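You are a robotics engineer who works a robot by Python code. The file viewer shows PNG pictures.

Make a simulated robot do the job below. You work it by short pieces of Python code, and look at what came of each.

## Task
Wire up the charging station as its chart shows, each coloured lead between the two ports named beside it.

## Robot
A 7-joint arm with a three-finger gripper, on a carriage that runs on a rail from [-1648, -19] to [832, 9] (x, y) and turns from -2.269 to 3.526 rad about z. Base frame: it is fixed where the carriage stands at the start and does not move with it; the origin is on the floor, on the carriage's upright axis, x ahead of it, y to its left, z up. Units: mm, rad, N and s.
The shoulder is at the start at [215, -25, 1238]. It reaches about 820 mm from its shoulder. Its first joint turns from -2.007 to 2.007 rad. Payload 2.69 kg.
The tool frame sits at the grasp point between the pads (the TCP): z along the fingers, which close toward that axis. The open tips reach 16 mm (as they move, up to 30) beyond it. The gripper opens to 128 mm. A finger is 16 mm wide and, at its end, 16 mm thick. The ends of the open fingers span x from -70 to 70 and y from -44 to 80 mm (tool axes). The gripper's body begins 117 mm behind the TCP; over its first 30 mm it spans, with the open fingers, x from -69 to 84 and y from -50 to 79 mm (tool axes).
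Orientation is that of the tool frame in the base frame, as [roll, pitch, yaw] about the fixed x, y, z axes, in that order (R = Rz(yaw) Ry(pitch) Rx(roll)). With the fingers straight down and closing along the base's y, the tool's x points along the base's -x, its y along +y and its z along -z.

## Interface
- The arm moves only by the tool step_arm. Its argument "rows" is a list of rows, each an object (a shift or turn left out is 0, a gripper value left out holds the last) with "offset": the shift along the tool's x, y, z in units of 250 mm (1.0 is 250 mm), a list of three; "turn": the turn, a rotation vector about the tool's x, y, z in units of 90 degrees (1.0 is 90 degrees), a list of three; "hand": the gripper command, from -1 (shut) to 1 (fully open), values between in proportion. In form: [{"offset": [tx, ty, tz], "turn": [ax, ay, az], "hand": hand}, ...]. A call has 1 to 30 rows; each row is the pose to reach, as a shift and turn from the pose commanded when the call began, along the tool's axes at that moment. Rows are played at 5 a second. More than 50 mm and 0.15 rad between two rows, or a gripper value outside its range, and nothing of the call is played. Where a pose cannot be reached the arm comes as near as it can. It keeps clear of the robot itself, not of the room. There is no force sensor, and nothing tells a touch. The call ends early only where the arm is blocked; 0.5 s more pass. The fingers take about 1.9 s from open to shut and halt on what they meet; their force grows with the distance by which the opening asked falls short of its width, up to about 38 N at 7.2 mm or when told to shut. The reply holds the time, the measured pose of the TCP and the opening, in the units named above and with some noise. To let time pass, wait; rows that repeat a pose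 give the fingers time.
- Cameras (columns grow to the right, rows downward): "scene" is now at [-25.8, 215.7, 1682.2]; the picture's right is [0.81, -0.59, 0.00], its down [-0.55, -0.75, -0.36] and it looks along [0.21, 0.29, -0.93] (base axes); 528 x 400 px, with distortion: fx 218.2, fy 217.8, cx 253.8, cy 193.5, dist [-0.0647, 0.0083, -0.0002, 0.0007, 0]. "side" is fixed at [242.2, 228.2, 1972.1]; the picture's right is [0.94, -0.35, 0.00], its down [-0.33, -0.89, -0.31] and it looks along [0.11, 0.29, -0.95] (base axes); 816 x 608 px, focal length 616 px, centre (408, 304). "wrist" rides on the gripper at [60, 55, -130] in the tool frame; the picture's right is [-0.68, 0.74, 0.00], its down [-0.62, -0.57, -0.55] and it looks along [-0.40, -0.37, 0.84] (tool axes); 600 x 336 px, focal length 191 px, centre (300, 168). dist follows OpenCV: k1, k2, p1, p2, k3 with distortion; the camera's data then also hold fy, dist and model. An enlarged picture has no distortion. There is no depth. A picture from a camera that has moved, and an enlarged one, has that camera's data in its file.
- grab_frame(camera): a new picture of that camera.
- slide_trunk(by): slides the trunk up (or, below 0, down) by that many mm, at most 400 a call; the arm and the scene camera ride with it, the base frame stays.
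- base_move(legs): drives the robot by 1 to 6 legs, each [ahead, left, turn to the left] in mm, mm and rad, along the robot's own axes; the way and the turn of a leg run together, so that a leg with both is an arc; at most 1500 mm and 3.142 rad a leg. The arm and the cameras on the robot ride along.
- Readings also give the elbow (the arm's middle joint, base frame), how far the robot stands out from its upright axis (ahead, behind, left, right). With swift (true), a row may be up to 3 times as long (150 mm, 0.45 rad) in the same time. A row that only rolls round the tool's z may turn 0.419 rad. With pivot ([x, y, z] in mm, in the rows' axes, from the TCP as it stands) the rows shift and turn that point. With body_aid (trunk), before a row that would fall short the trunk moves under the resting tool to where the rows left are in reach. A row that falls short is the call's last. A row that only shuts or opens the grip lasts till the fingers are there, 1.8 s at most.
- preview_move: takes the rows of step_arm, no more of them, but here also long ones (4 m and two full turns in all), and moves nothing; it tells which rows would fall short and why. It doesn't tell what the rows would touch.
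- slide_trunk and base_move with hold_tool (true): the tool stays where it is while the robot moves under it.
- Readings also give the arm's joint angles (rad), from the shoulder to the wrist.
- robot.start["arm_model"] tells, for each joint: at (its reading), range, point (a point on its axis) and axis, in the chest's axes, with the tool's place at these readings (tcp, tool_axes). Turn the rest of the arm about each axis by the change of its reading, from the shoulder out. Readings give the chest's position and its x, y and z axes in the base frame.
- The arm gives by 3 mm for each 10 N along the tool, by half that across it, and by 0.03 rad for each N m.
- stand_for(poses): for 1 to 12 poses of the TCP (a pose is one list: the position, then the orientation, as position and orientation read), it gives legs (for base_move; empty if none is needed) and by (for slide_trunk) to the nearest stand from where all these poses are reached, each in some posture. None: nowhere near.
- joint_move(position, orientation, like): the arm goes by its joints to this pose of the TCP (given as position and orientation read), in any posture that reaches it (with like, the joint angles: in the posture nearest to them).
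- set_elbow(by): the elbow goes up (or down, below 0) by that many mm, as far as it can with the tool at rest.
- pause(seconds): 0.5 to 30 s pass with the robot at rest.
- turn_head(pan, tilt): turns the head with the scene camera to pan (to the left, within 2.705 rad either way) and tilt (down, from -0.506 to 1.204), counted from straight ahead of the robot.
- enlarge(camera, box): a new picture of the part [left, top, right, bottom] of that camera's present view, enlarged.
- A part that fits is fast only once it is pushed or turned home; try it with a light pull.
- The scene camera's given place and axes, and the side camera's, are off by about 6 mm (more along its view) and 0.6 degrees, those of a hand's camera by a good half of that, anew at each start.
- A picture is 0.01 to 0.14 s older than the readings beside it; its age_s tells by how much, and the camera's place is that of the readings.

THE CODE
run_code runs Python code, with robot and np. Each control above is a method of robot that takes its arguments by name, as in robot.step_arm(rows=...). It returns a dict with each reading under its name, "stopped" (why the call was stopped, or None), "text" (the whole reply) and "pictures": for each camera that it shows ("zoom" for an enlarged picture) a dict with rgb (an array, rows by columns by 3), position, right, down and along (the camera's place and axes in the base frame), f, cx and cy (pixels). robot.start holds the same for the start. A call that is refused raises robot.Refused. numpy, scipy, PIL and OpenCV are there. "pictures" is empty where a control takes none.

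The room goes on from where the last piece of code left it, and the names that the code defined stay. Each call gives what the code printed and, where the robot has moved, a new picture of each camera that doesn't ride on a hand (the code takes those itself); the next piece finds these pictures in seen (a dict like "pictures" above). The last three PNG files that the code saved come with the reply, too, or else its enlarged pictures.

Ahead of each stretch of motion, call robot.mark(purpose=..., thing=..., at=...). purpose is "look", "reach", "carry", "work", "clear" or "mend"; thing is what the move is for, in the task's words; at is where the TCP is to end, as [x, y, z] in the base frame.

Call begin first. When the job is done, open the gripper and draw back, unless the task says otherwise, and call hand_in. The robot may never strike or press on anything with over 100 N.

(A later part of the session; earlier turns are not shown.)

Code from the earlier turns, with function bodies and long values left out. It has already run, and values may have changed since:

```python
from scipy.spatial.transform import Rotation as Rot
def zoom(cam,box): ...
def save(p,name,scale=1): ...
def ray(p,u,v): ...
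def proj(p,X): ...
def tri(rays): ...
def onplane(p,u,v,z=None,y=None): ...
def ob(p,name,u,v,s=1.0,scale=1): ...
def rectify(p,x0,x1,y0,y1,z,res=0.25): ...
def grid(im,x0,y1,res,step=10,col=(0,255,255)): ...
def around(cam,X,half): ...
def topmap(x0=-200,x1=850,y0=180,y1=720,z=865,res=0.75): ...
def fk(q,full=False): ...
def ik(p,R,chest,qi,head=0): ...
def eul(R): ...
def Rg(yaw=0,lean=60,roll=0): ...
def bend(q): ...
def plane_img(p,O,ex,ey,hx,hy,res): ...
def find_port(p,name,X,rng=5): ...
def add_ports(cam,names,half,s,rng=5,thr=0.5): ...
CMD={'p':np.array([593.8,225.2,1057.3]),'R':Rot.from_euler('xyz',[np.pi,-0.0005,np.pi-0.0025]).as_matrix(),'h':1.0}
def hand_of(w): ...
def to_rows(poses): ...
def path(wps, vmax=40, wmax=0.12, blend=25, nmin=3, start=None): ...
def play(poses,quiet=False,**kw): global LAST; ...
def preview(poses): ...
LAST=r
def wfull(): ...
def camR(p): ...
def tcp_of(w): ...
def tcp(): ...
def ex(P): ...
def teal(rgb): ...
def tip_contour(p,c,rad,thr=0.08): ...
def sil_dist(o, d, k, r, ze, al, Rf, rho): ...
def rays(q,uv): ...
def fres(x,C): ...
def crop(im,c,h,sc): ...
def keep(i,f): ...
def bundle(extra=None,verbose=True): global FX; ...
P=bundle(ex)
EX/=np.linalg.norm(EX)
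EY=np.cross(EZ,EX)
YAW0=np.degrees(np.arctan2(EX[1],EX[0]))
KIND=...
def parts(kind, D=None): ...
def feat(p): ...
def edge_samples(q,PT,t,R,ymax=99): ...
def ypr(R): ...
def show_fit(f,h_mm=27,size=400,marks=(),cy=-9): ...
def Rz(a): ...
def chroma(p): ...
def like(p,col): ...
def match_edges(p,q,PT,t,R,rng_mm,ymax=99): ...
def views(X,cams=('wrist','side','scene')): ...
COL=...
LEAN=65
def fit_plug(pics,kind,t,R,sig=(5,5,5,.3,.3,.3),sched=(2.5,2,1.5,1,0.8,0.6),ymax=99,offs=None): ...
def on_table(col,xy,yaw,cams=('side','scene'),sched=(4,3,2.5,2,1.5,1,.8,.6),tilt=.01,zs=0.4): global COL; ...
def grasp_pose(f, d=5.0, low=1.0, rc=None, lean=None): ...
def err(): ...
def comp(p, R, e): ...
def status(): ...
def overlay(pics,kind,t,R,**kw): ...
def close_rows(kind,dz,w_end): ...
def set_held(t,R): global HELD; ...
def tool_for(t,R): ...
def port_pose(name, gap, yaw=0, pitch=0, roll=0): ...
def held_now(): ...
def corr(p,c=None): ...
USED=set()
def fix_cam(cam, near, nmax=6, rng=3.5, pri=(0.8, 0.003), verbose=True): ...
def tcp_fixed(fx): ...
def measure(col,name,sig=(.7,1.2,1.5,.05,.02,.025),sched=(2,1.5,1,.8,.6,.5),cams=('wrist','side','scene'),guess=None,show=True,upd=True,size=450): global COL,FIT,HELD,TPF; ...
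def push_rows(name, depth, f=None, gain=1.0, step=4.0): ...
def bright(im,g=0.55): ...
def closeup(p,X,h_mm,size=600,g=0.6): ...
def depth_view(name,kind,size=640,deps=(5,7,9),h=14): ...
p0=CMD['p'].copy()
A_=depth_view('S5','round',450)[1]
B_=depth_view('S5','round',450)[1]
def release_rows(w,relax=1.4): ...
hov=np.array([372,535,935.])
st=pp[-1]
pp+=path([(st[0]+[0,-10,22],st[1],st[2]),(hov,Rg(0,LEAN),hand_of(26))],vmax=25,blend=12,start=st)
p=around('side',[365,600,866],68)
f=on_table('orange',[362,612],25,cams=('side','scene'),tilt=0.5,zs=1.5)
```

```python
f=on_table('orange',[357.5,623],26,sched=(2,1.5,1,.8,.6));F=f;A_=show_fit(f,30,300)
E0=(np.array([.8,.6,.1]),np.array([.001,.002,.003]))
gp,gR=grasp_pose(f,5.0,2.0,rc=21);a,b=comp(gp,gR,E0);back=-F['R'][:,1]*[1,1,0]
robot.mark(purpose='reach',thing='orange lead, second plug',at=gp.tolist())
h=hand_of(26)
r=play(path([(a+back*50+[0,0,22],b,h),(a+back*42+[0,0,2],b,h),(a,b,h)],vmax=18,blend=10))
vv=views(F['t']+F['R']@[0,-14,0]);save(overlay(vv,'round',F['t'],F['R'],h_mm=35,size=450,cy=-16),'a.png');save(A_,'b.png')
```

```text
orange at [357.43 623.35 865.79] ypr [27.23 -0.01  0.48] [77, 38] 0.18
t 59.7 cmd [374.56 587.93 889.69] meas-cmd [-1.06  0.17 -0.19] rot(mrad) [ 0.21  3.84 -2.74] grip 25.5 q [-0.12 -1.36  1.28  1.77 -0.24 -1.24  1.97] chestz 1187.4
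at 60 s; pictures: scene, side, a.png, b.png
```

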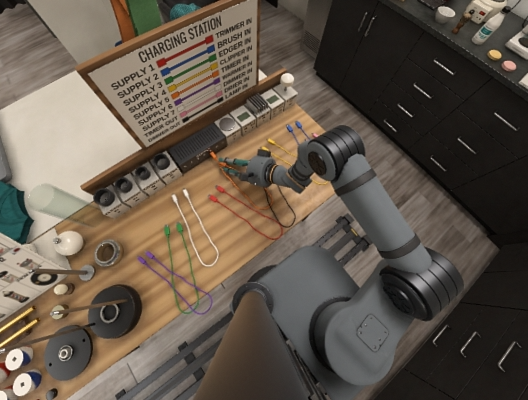

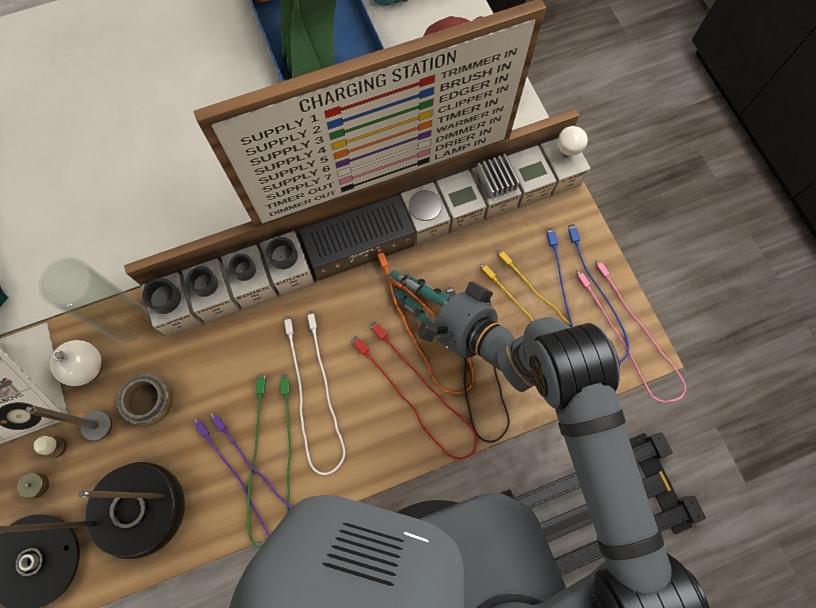

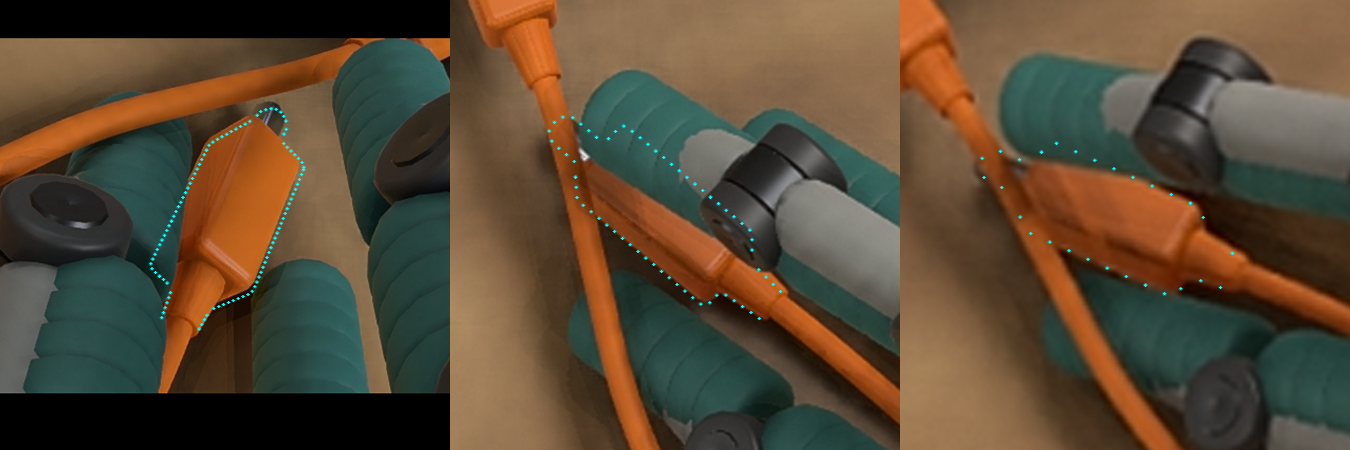

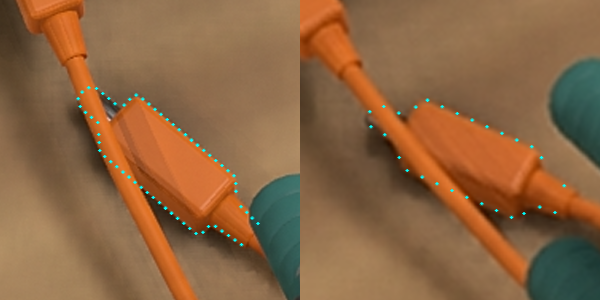

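```python
def nominal_held(F):
    global HELD
    tp,tR=CMD['p']+E0[0]+[0,0,0.4],Rot.from_rotvec(E0[1]).as_matrix()@CMD['R'];t=tR.T@(F['t']-tp);t[0]=-0.3
    HELD=(t,Rg(0,LEAN).T);print('held',t)
def goto_port(name,via,gap=6,vmax=30,blend=20,yaw=0,pitch=0,roll=0,thing=''):
    gp,gR=tool_for(*port_pose(name,gap,yaw,pitch,roll));a,b=comp(gp,gR,E0);h=CMD['h']
    robot.mark(purpose='carry',thing=thing,at=gp.tolist())
    w=[(p,b if R is None else R,h) for p,R in via(a,b)]
    return play(path(w+[(a,b,h)],vmax=vmax,blend=blend))
r=play(close_rows('round',3.3,8));nominal_held(F)
p0,Rr=CMD['p'].copy(),CMD['R']
r=goto_port('TIN',lambda a,b:[(p0+back*22+[8,0,4],Rr),(p0+back*30+[35,0,32],Rg(20,LEAN)),(a-EY*28+[-10,0,10],b),(a-EY*12,b)],thing='orange lead, plug to TIMER IN',blend=14,vmax=24)
f=measure('orange','TIN')
```

```text
t 65.3 cmd [374.56 587.93 886.39] meas-cmd [0.74 1.07 2.41] rot(mrad) [ 6.04  1.2  -0.73] grip 14.6 q [-0.12 -1.35  1.29  1.76 -0.25 -1.25  1.97] chestz 1187.4
held [-0.3  -2.57 44.41]
t 68.0 cmd [515.61 615.38 906.88] meas-cmd [-0.41  0.32  0.02] rot(mrad) [-2.84 -2.03 -0.92] grip 14.6 q [-0.07 -1.34  1.23  1.75  0.13 -1.14  1.91] chestz 1187.4
wrist fix [-0.03 -0.34  0.12 -0.02  1.27 -0.57] [('TIN', 0.89), ('WARM', 0.97), ('DRI', 0.96), ('S7', 0.86)] res 0.16
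tip-port (x,y,z) [-0.32 -6.76 -0.82] ypr [ 0.33 -0.11 -0.16] [84, 31, 11] 0.06 | in hand [-0.07 -3.2  44.79] [0.66 0.1  0.09] | tcp-cmd [ 0.45 -0.16  0.18]
at 73 s; pictures: scene, side, a.png
```

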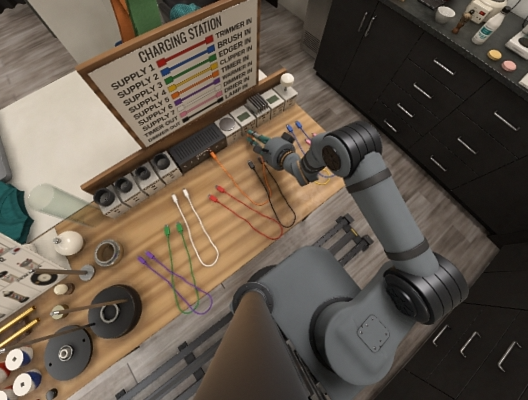

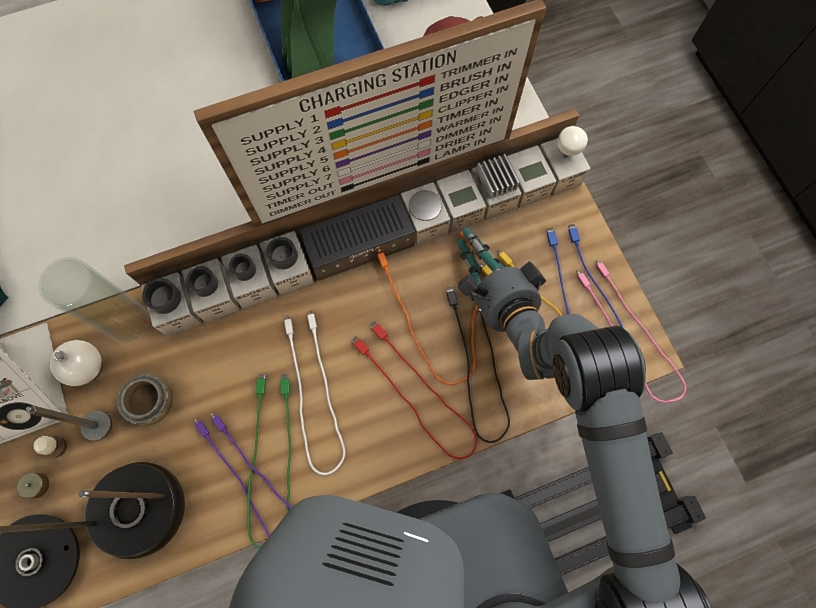

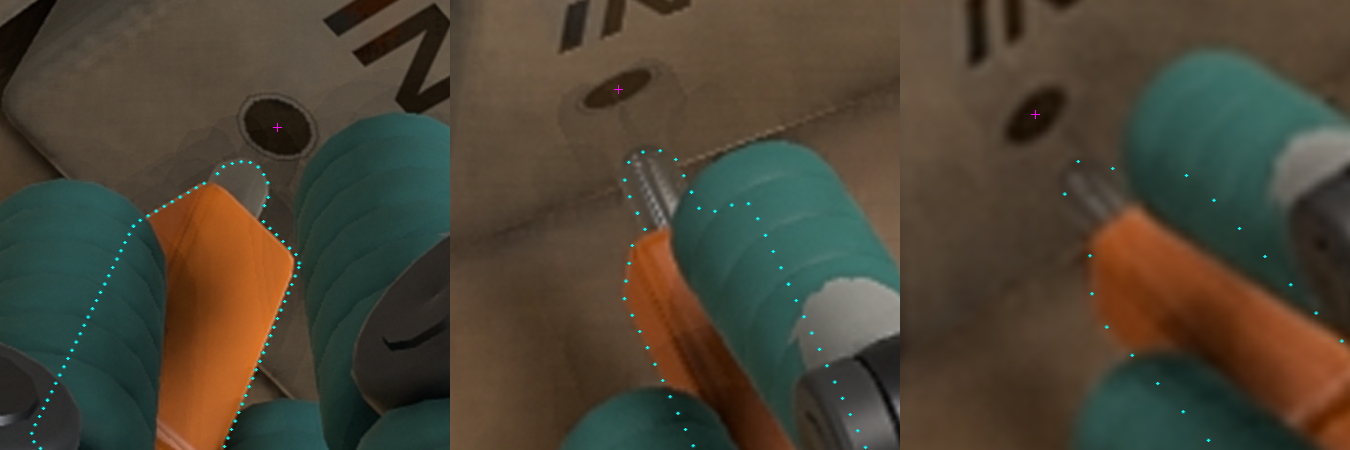

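```python
def tcp_port(name):
    fx,_=fix_cam('wrist',P[name],verbose=False);tp,tR=tcp_fixed(fx);return tp
def press(col,name,depth=15.0,gain=0.85,pull=1.5,step=4.5):
    global NEUT
    kind=KIND[col];pp=push_rows(name,depth,gain=gain,step=step);free=TPF[0]-CMD['p'];t0=TPF[0];gap=(P[name]-FIT['t']-FIT['R']@[0,9,0])@EY
    robot.mark(purpose='work',thing='%s lead, press plug home in %s'%(col,LABEL[name]),at=pp[-1][0].tolist())
    play(pp);USED.add(name);A_=depth_view(name,kind,400,h=16)[1];t1=tcp_port(name);adv=(t1-t0)@EY-gap;defl=(CMD['p']+free-t1)@EY
    print('depth by hand travel %.1f, give %.1f'%(adv,defl))
    if adv<8.0: save(A_,'a.png');print('NOT HOME');return False
    p0=CMD['p'].copy();NEUT=p0-EY*defl
    robot.mark(purpose='work',thing='%s lead, light pull at %s'%(col,LABEL[name]),at=(NEUT-EY*pull).tolist())
    play([(p0-EY*(defl+pull)*s,CMD['R'],CMD['h']) for s in (.55,1)]);B_=depth_view(name,kind,400,h=16)[1];t2=tcp_port(name)
    print('hand followed the pull by %.2f of %.1f'%((t1-t2)@EY,pull));save(np.hstack([A_,B_]),'a.png');return True
LABEL={'CLIP':'CLIPPER IN','TRIM':'TRIMMER IN','EDG':'EDGER IN','BRU':'BRUSH IN','WARM':'WARMER IN','TIN':'TIMER IN','TOUT':'TIMER OUT','DRI':'DRIER IN','DIN':'DIMMER IN','DOUT':'DIMMER OUT','LAMP':'LAMP IN',**{'S%d'%i:'SUPPLY %d'%i for i in range(1,8)}}
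press('orange','TIN')
save(topmap(z=863),'b.png')
```

```text
t 74.7 cmd [515.68 637.15 907.58] meas-cmd [-1.08 -7.35  0.02] rot(mrad) [-15.86  -0.09  -2.94] grip 14.6 q [-0.11 -1.3   1.23  1.7   0.1  -1.07  1.9 ] chestz 1187.6
tcp-port [ -0.79 -39.72  21.83] tcp-cmd [ 0.11 -6.72  0.13]
depth by hand travel 8.6, give 6.4
t 80.5 cmd [515.75 629.21 907.58] meas-cmd [-1.15  0.39 -0.38] rot(mrad) [-3.83 -3.04  3.08] grip 14.6 q [-0.1  -1.31  1.24  1.71  0.1  -1.09  1.9 ] chestz 1187.3
tcp-port [ -0.66 -40.04  21.62] tcp-cmd [ 0.17  0.89 -0.07]
hand followed the pull by 0.46 of 1.5
at 87 s; pictures: scene, side, a.png, b.png
```

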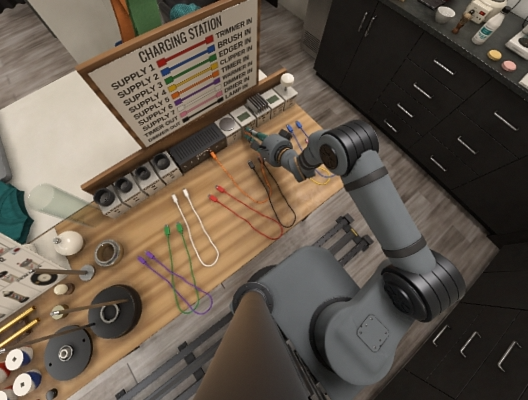

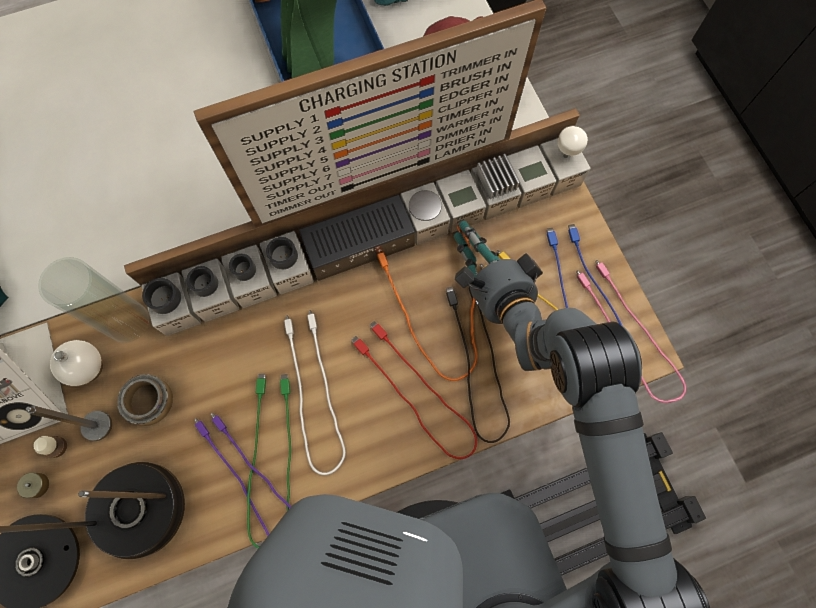

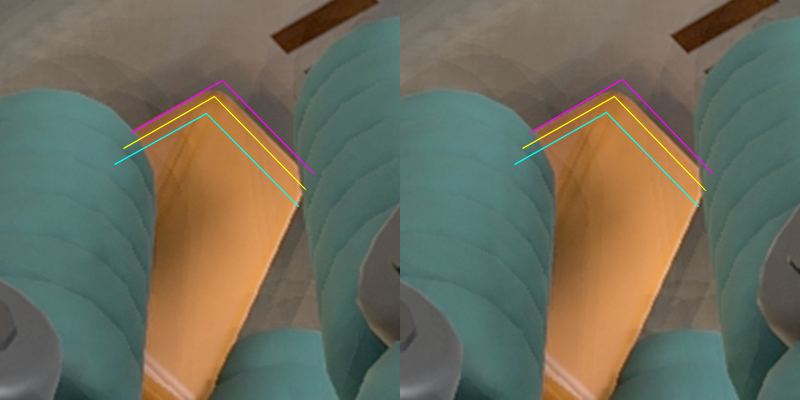

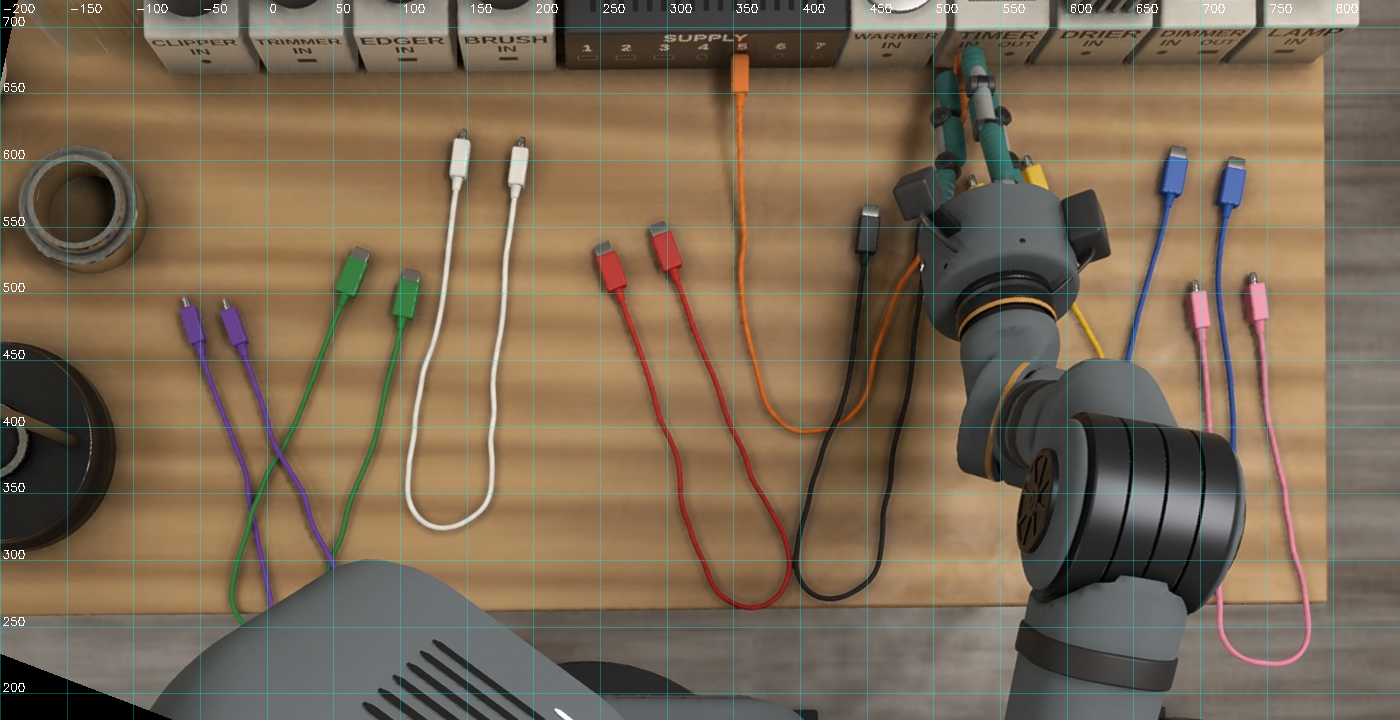

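```python
def seated(col,name,cams=('side','scene'),show=False,size=300):
    global COL;COL=col;k=KIND[col];t,R=port_pose(name,-9);vv=views(t+R@[0,-14,0],cams)
    for p in vv: p['fix']=fix_cam(p['cam'],P[name],nmax=4,pri=(0.8,0.003) if p['cam']=='wrist' else (1.5,0.0005),verbose=False)[0]
    f=fit_plug(vv,k,t,R,sig=(.1,2,.1,.01,.1,.01),sched=(2,1.5,1,.6,.5),ymax=-1.5);d=f['t']-P[name]
    print(col,name,'front face - port',np.array([d@EX,d@EY,d[2]]),'ypr',ypr(Rz(-YAW0)@f['R']),f['n'],round(f['err'],2))
    return show_fit(f,24,size,cy=-14,marks=[P[name]])
A_=seated('orange','S5',size=400);B_=seated('orange','TIN',size=400)
def raw(cam,X,h,size=400,g=.65):
    p=around(cam,X,{'wrist':50,'side':68,'scene':44}[cam]);return closeup(p,X,h,size,g)[0]
save(np.vstack([np.hstack([A_,raw('scene',P['S5']-EY*5,14)]),np.hstack([B_,raw('scene',P['TIN']-EY*5,14)])]),'a.png')
```

```text
orange S5 front face - port [-0.06 -0.4  -0.01] ypr [-0.56  0.03  9.03] [84, 37] 0.23
orange TIN front face - port [0.02 0.29 0.01] ypr [ 0.26 -0.11  2.79] [15, 11] 0.14
at 97 s; pictures: a.png
```

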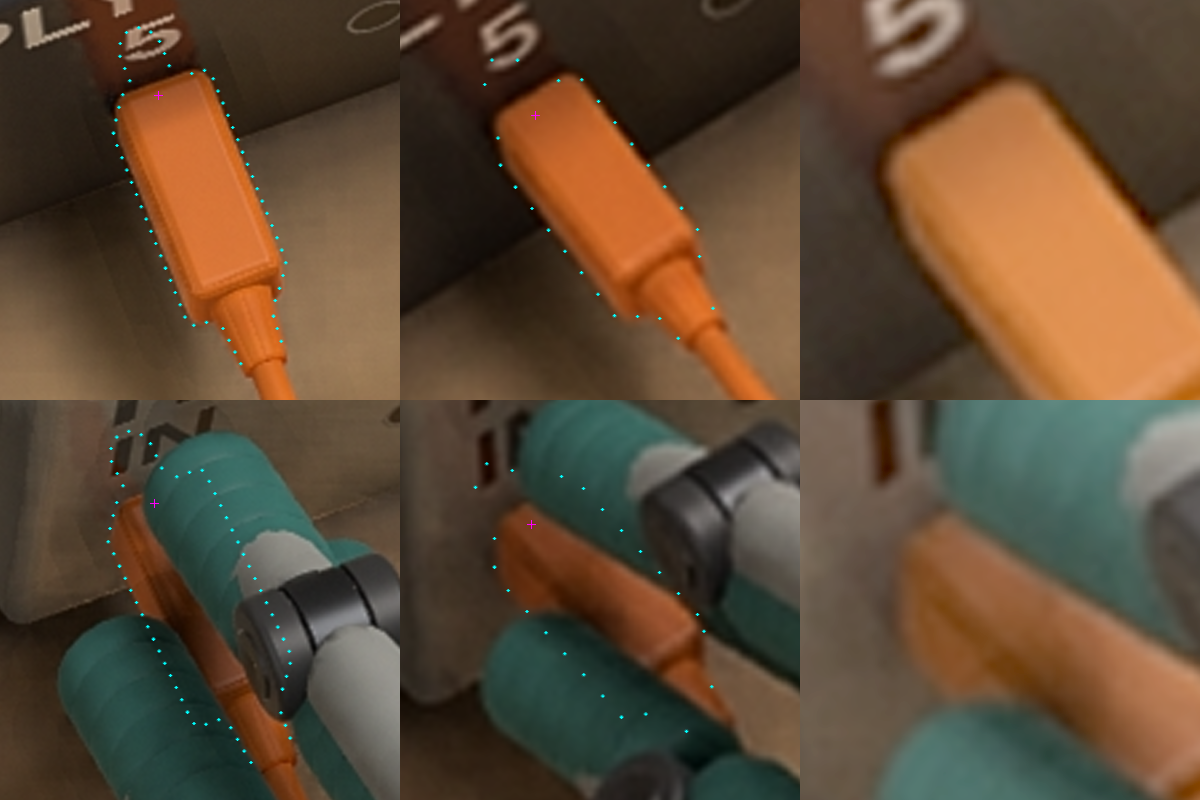

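```python
DIM={'round':np.array([11.2,27.2,11.2,9,5.1,5.1]),'flat':np.array([15.4,27.2,8.6,9,11.7,4.3])}
ZT=860.1;PRE={'round':24,'flat':27.5};RC={'round':15.2,'flat':17.7}
E0=(np.array([.6,.4,.1]),np.array([0.,.001,.002]))
def leave_and_reach(F,d,low,thing,left,w_rel=22,up=24,zfly=925,behind=16,vmax=40,low_run=False,rel=True):
    k=F['kind'];gp,gR=grasp_pose(F,d,low,rc=PRE[k]/2+8);a,b=comp(gp,gR,E0);back=-F['R'][:,1]*[1,1,0];h=hand_of(PRE[k])
    if rel:
        robot.mark(purpose='clear',thing=left,at=(NEUT+[0,-8,up]).tolist())
        play([(NEUT,CMD['R'],hand_of(w_rel))]*2+[(NEUT+[0,-2,up*.3],CMD['R'],hand_of(w_rel)),(NEUT+[0,-8,up],CMD['R'],hand_of(w_rel))],quiet=True) if False else None
        pp=[(NEUT,CMD['R'],hand_of(w_rel))]*2;st=pp[-1];w=[(NEUT+[0,-6,up],CMD['R'],hand_of(w_rel))]
    else: pp=[];st=None;w=[]
    q=a+back*behind;far=np.linalg.norm((q-CMD['p'])[:2])>120
    if far: w.append((np.r_[CMD['p'][:2]+(q-CMD['p'])[:2]*0.18+[0,-25],max(zfly,CMD['p'][2]+up)],CMD['R'],h))
    w.append((np.r_[(q+back*10)[:2],zfly-8],b,h))
    w+=[(q+[0,0,2],b,h),(a,b,h)] if low_run else [(a+back*6+[0,0,10],b,h),(a,b,h)]
    pp+=path(w,vmax=vmax,blend=14,start=st)
    if rel:  # the first rows let go, the rest reach
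        robot.mark(purpose='reach',thing=thing,at=gp.tolist())
    else: robot.mark(purpose='reach',thing=thing,at=gp.tolist())
    return pp
F=on_table('red',[253.6,529],20,sched=(2,1.5,1,.8,.6))
pp=leave_and_reach(F,3.0,0.8,'red lead, first plug','orange lead')
for p,R,h in pp: print(p,round(ypr(R@Rg(0,LEAN).T)[0]),round((h+1)*64,1))
```

```text
red at [253.76 528.64 864.37] ypr [20.15 -0.05  0.46] [129, 65] 0.14
[515.74 630.71 907.58] 0 22.0
[515.74 630.71 907.58] 0 22.0
[515.74 629.12 913.94] 0 22.0
[512.75 622.14 928.7 ] 0 22.4
[492.73 599.36 931.58] 0 24.9
[464.51 572.52 930.99] 1 27.4
[430.47 553.07 928.49] 5 27.5
[396.3  533.79 925.95] 8 27.5
[362.13 514.5  923.4 ] 11 27.5
[327.96 495.22 920.86] 15 27.5
[293.79 475.93 918.32] 18 27.5
[272.93 474.64 908.7 ] 20 27.5
[268.25 487.13 894.62] 20 27.5
[267.08 490.32 889.03] 20 27.5
at 99 s; pictures: 668_zoom.png, 670_zoom.png
```

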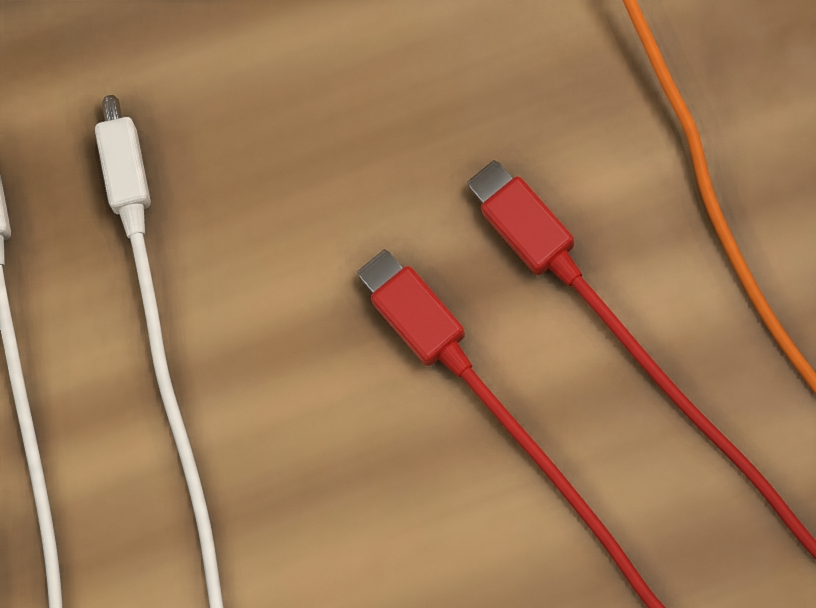

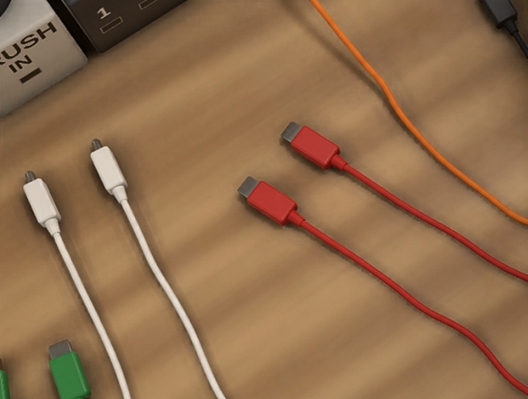

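```python
def let_go(thing,w=22,up=25,back=8,side=0):
    end=NEUT+[side,-back,up];robot.mark(purpose='clear',thing=thing,at=end.tolist());R=CMD['R'];h=hand_of(w)
    return play([(NEUT,R,h)]*2+[(NEUT+(end-NEUT)*s*[s,s,1],R,h) for s in (.25,.7,1)],quiet=True)
def reach(F,d,low,thing,zfly=928,behind=16,vmax=40,low_run=False,via=()):
    k=F['kind'];gp,gR=grasp_pose(F,d,low,rc=PRE[k]/2+8);a,b=comp(gp,gR,E0);back=-F['R'][:,1]*[1,1,0];h=hand_of(PRE[k]);q=a+back*behind
    w=list(via)+[(np.r_[(q+back*10)[:2],zfly-(0 if low_run else 8)],b,h)]
    w+=[(q+[0,0,2],b,h),(a,b,h)] if low_run else [(a+back*6+[0,0,10],b,h),(a,b,h)]
    robot.mark(purpose='reach',thing=thing,at=gp.tolist())
    pp=path(w,vmax=vmax,blend=14);n=len(pp)
    return play(pp)
def check_straddle(F,size=400):
    vv=views(F['t']+F['R']@[0,-14,0]);save(overlay(vv,F['kind'],F['t'],F['R'],h_mm=33,size=size,cy=-16),'a.png')
def true_tcp(near):
    fx,g=fix_cam('wrist',near,verbose=False);tp,tR=tcp_fixed(fx);print('   fixed tcp',tp,'-cmd',tp-CMD['p'],'rot',1e3*Rot.from_matrix(tR@CMD['R'].T).as_rotvec(),len(g));return tp,tR
let_go('orange lead, plug in TIMER IN')
r=reach(F,3.0,0.8,'red lead, first plug');check_straddle(F);true_tcp(F['t'])
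save(seated('orange','TIN',size=400),'b.png')
```

```text
t 103.8 cmd [267.08 490.32 889.03] meas-cmd [42.52 -2.22 32.87] rot(mrad) [  3.32  -2.11 -48.15] grip 27.7 q [ 0.11 -1.96  1.13  2.18  0.43 -1.55  2.02] chestz 1185.7
   fixed tcp [309.92 488.27 922.27] -cmd [42.84 -2.04 33.25] rot [  4.94  -2.74 -48.2 ] 6
orange TIN front face - port [ 0.02 -0.82  0.01] ypr [-0.15 -0.02 10.38] [82, 36] 0.15
at 104 s; pictures: scene, side, a.png, b.png
```

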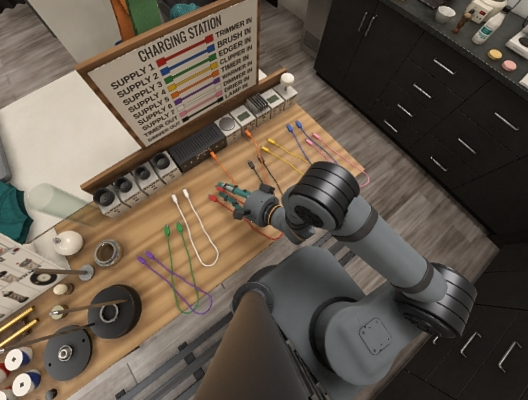

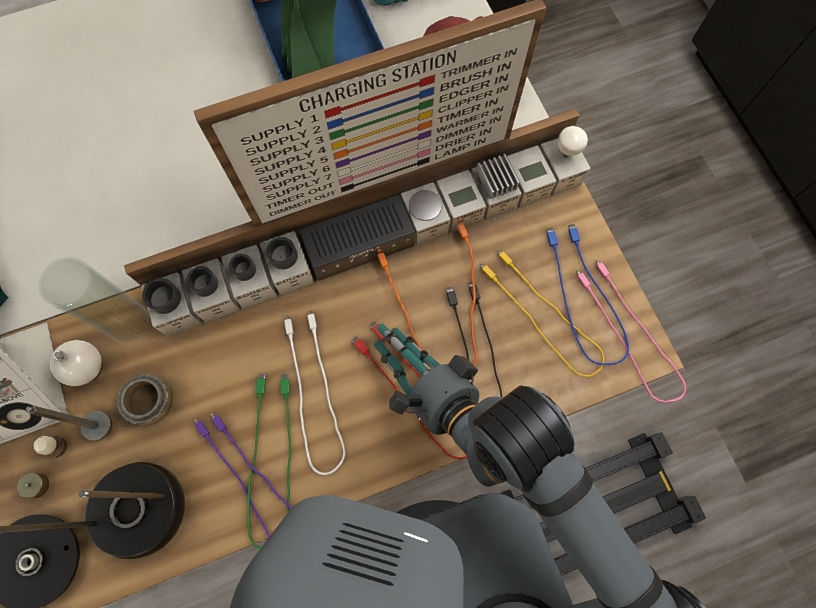

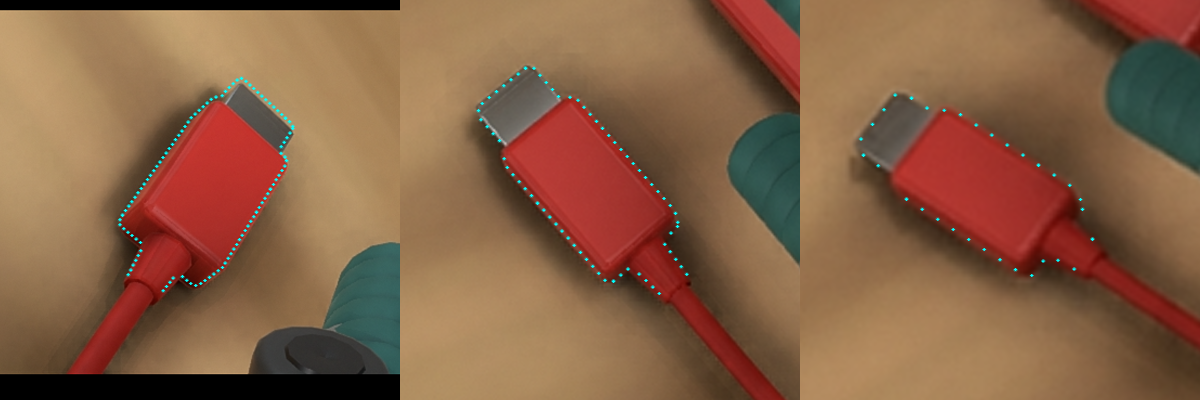

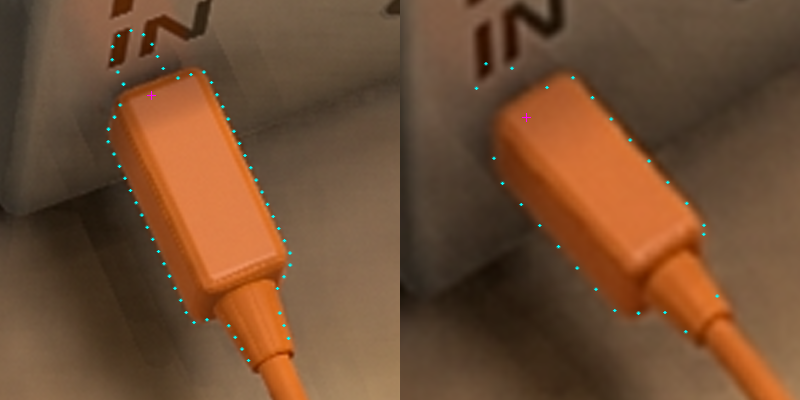

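```python
print(LAST['text']);print(LAST['stopped'])
tp,tR=true_tcp(F['t'])
print(robot.preview_move(rows=[{'offset':(tR.T@(CMD['p']-tp)/250).tolist(),'turn':(Rot.from_matrix(tR.T@CMD['R']).as_rotvec()/(np.pi/2)).tolist()}])['text'])
for p,R,h in pp[-5:]: print(p,ypr(R@Rg(0,LEAN).T))
```

```text
time: 103.8
position: [309.6, 488.1, 921.9]
orientation: [2.005, 0.004, -2.84]
grip_width: 27.7
joint angles: [0.108, -1.958, 1.131, 2.18, 0.435, -1.552, 2.018]
elbow: [384.4, 251.8, 1276.6]
out of reach, approached as far as the arm can: row 9 (row 9: the arm would meet the robot's body; short by 27.0 mm and 0.035 rad)
joints allow a turn about the tool's z of: [1.047, -5.411]
trunk travel left (down, up): [-805.0, 185.0]
robot x, y, heading: [239.8, 1.8, -0.005]
stands out: [801.0, 2102.0, 525.0, 219.0]
chest position: [242.1, 2.6, 1185.7]
chest axes: [[1.0, -0.0037, 0.0001], [0.0037, 1.0, 0.0], [-0.0001, 0.0, 1.0]]
head pan, tilt: [0.941, 1.201]
None
   fixed tcp [309.92 488.27 922.27] -cmd [42.84 -2.04 33.25] rot [  4.94  -2.74 -48.2 ] 6
every row is in reach
[327.96 495.22 920.86] [14.83 -0.03 -0.07]
[293.79 475.93 918.32] [18.26 -0.02 -0.06]
[272.93 474.64 908.7 ] [20.03 -0.02 -0.05]
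[268.25 487.13 894.62] [20.04 -0.02 -0.05]
[267.08 490.32 889.03] [20.04 -0.02 -0.05]
at 104 s; pictures: scene, side, 727_zoom.png, 729_zoom.png, 731_zoom.png
```

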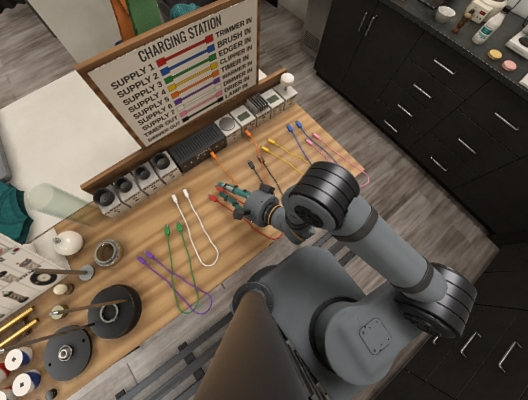

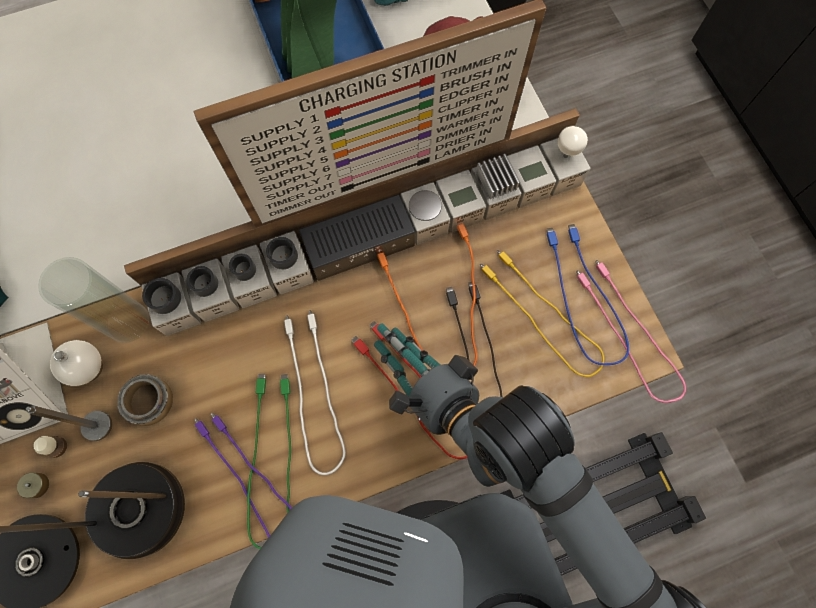

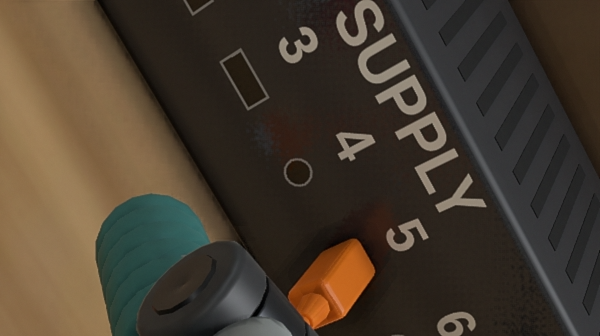

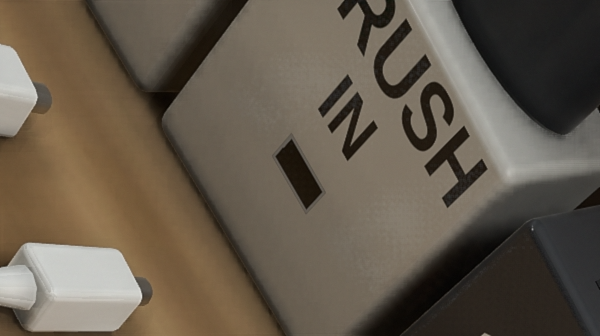

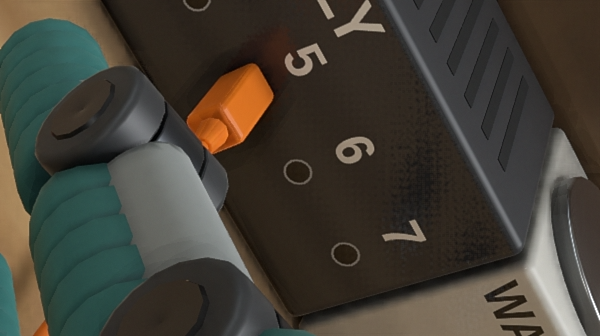

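```python
_play=play
def play(poses,quiet=False,check=True,**kw):
    if check and np.linalg.norm(poses[-1][0]-CMD['p'])>25:
        st=max(1,int(np.ceil(len(poses)/30)));t=robot.preview_move(rows=to_rows(poses[::-1][::st][::-1]))['text']
        if 'every row is in reach' not in t: raise RuntimeError('not played: '+t)
    r=_play(poses,quiet,**kw)
    if r['stopped'] or 'out of reach' in r['text']: raise RuntimeError(r['text'])
    return r
CMD['p'],CMD['R']=comp(tp,tR,E0)
gp,gR=grasp_pose(F,3.0,0.8,rc=PRE['flat']/2+8);a,b=comp(gp,gR,E0);h=hand_of(PRE['flat'])
r=play(path([(a+[2,0,18],b,h),(a,b,h)],vmax=20,blend=10));check_straddle(F);tp,tR=true_tcp(F['t']);print(gp, tR.T@(F['t']+F['R']@[0,-27.2,0]-tp))
```

```text
t 105.4 cmd [267.08 490.32 889.03] meas-cmd [ 2.12 -0.82  1.77] rot(mrad) [ 1.66  2.67 -1.15] grip 27.7 q [ 0.04 -2.    1.26  2.07  0.5  -1.58  2.05] chestz 1190.6
   fixed tcp [269.01 490.03 889.55] -cmd [ 1.93 -0.29  0.52] rot [ 1.87  2.65 -1.64] 6
[267.68 490.72 889.13] [  1.04 -16.81  23.55]
at 105 s; pictures: scene, side, a.png
```

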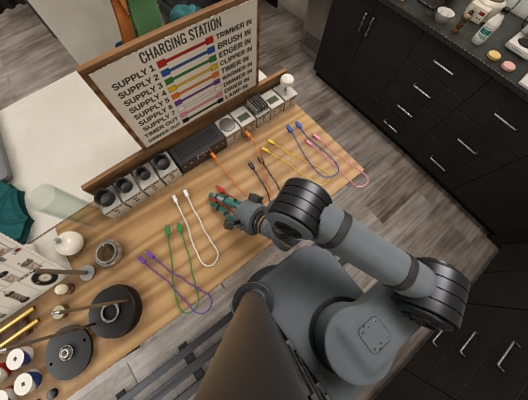

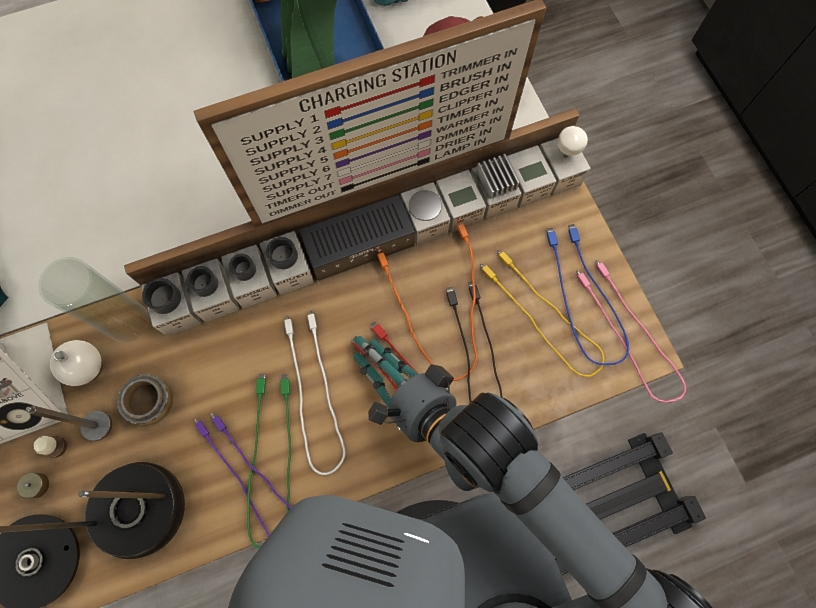

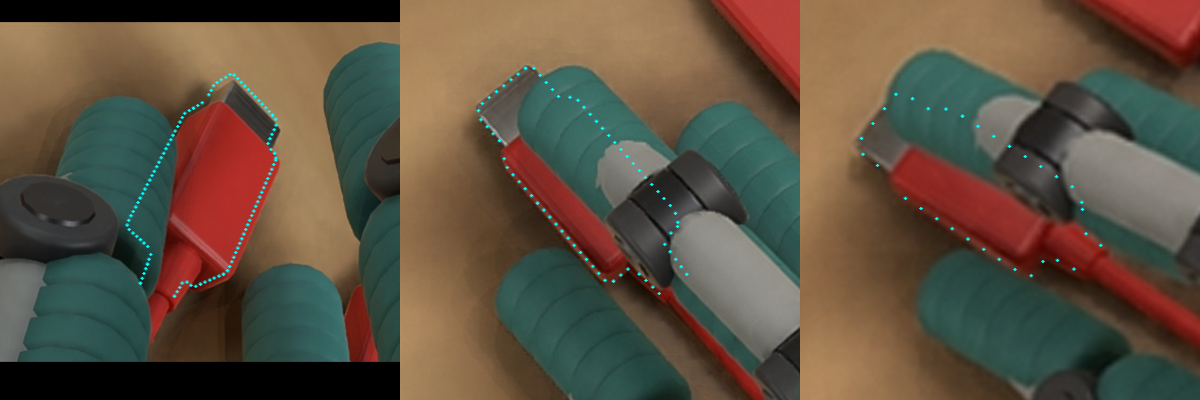

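```python
E0=(np.array([1.7,-.2,.4]),np.array([.002,.0025,-.0015]))
z0=tp[2];p=CMD['p']+[-1.3,0.7,-2.8]
r=play([(p,CMD['R'],CMD['h'])]);tp,tR=true_tcp(F['t']);print('sank',z0-tp[2]);check_straddle(F)
```

```text
t 105.9 cmd [265.78 491.02 886.23] meas-cmd [ 3.32 -1.72  4.37] rot(mrad) [ 7.39  1.54 -5.14] grip 27.7 q [ 0.04 -2.    1.27  2.06  0.51 -1.58  2.05] chestz 1188.6
   fixed tcp [268.6  489.97 889.08] -cmd [ 2.82 -1.05  2.85] rot [ 9.79  2.15 -4.83] 6
sank 0.4722334788466469
at 106 s; pictures: scene, side, a.png
```

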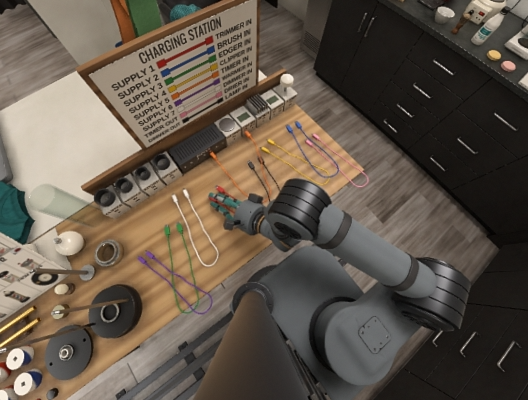

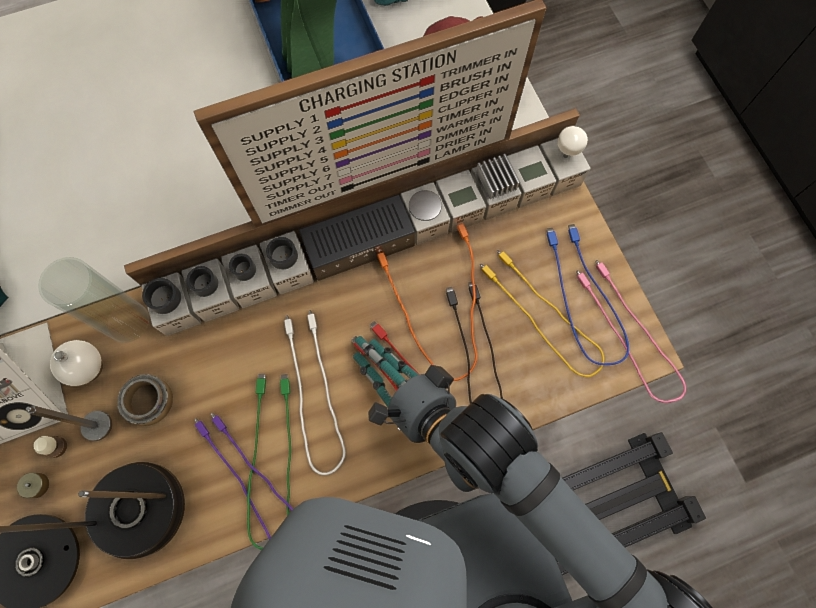

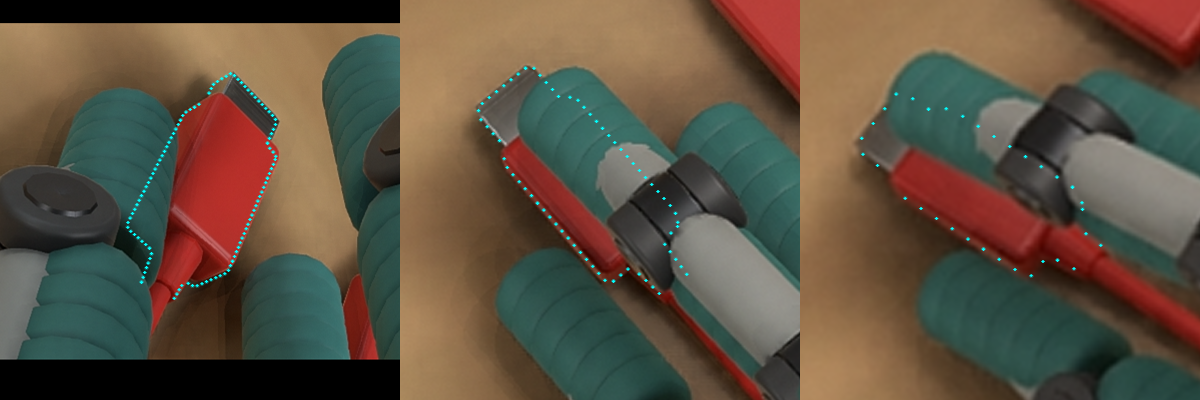

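```python
robot.mark(purpose='reach',thing='red lead, first plug',at=(CMD['p']+E0[0]).tolist())
r=play([(CMD['p'],CMD['R'],hand_of(12))]);tp,tR=true_tcp(F['t']);check_straddle(F)
def held_from(F,tp,tR):
    global HELD
    t=tR.T@(F['t']-tp);t[0]=-0.2;HELD=(t,Rg(0,LEAN).T);print('held',t)
held_from(F,tp,tR)
```

```text
t 111.1 cmd [265.78 491.02 886.23] meas-cmd [ 1.22 -2.22  2.07] rot(mrad) [-0.23  1.98  4.85] grip 19.1 q [ 0.04 -2.    1.27  2.06  0.5  -1.58  2.05] chestz 1188.5
   fixed tcp [266.95 489.46 887.67] -cmd [ 1.17 -1.56  1.44] rot [1.74 1.26 4.44] 6
held [-0.2  -3.73 47.3 ]
at 114 s; pictures: scene, side, a.png
```

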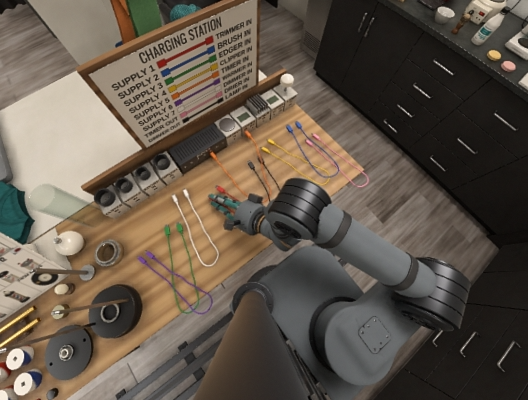

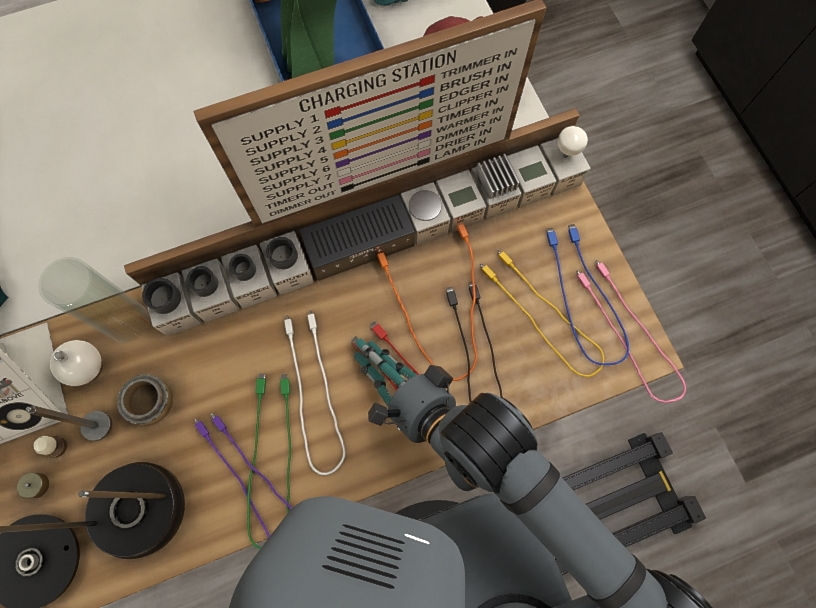

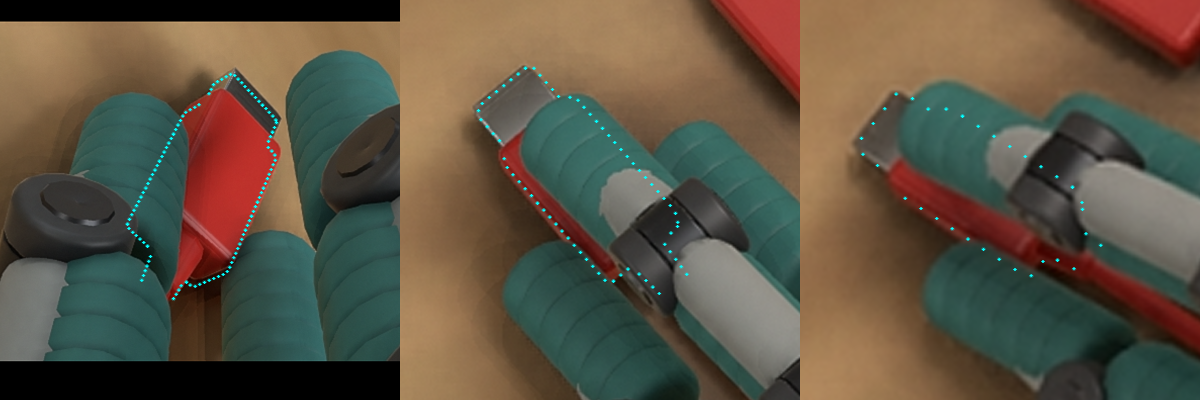

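```python
p0,Rr=CMD['p'].copy(),CMD['R'];E0=(np.array([1.4,-.5,.4]),np.array([.001,.002,.0005]))
r=goto_port('S1',lambda a,b:[(p0+[-2,6,26],Rr),(a-EY*22+[0,0,5],b)],thing='red lead, plug to SUPPLY 1',blend=14,vmax=28)
f=measure('red','S1')
```

```text
t 116.2 cmd [239.26 611.75 908.83] meas-cmd [ 1.44  0.65 -1.93] rot(mrad) [-5.88  2.93  1.59] grip 19.1 q [-0.35 -1.82  1.25  1.68  0.96 -1.12  1.73] chestz 1189.7
wrist fix [-0.09 -0.31 -0.37 -0.38 -0.28  0.32] [('BRU', 0.97)] res 0.01
tip-port (x,y,z) [ 0.35 -4.5  -0.23] ypr [-0.62 -3.79 -0.58] [114, 21, 0] 0.08 | in hand [-0.65 -2.53 46.93] [-0.74 -3.47 -0.57] | tcp-cmd [ 1.27  0.96 -0.25]
at 122 s; pictures: scene, side, a.png
```

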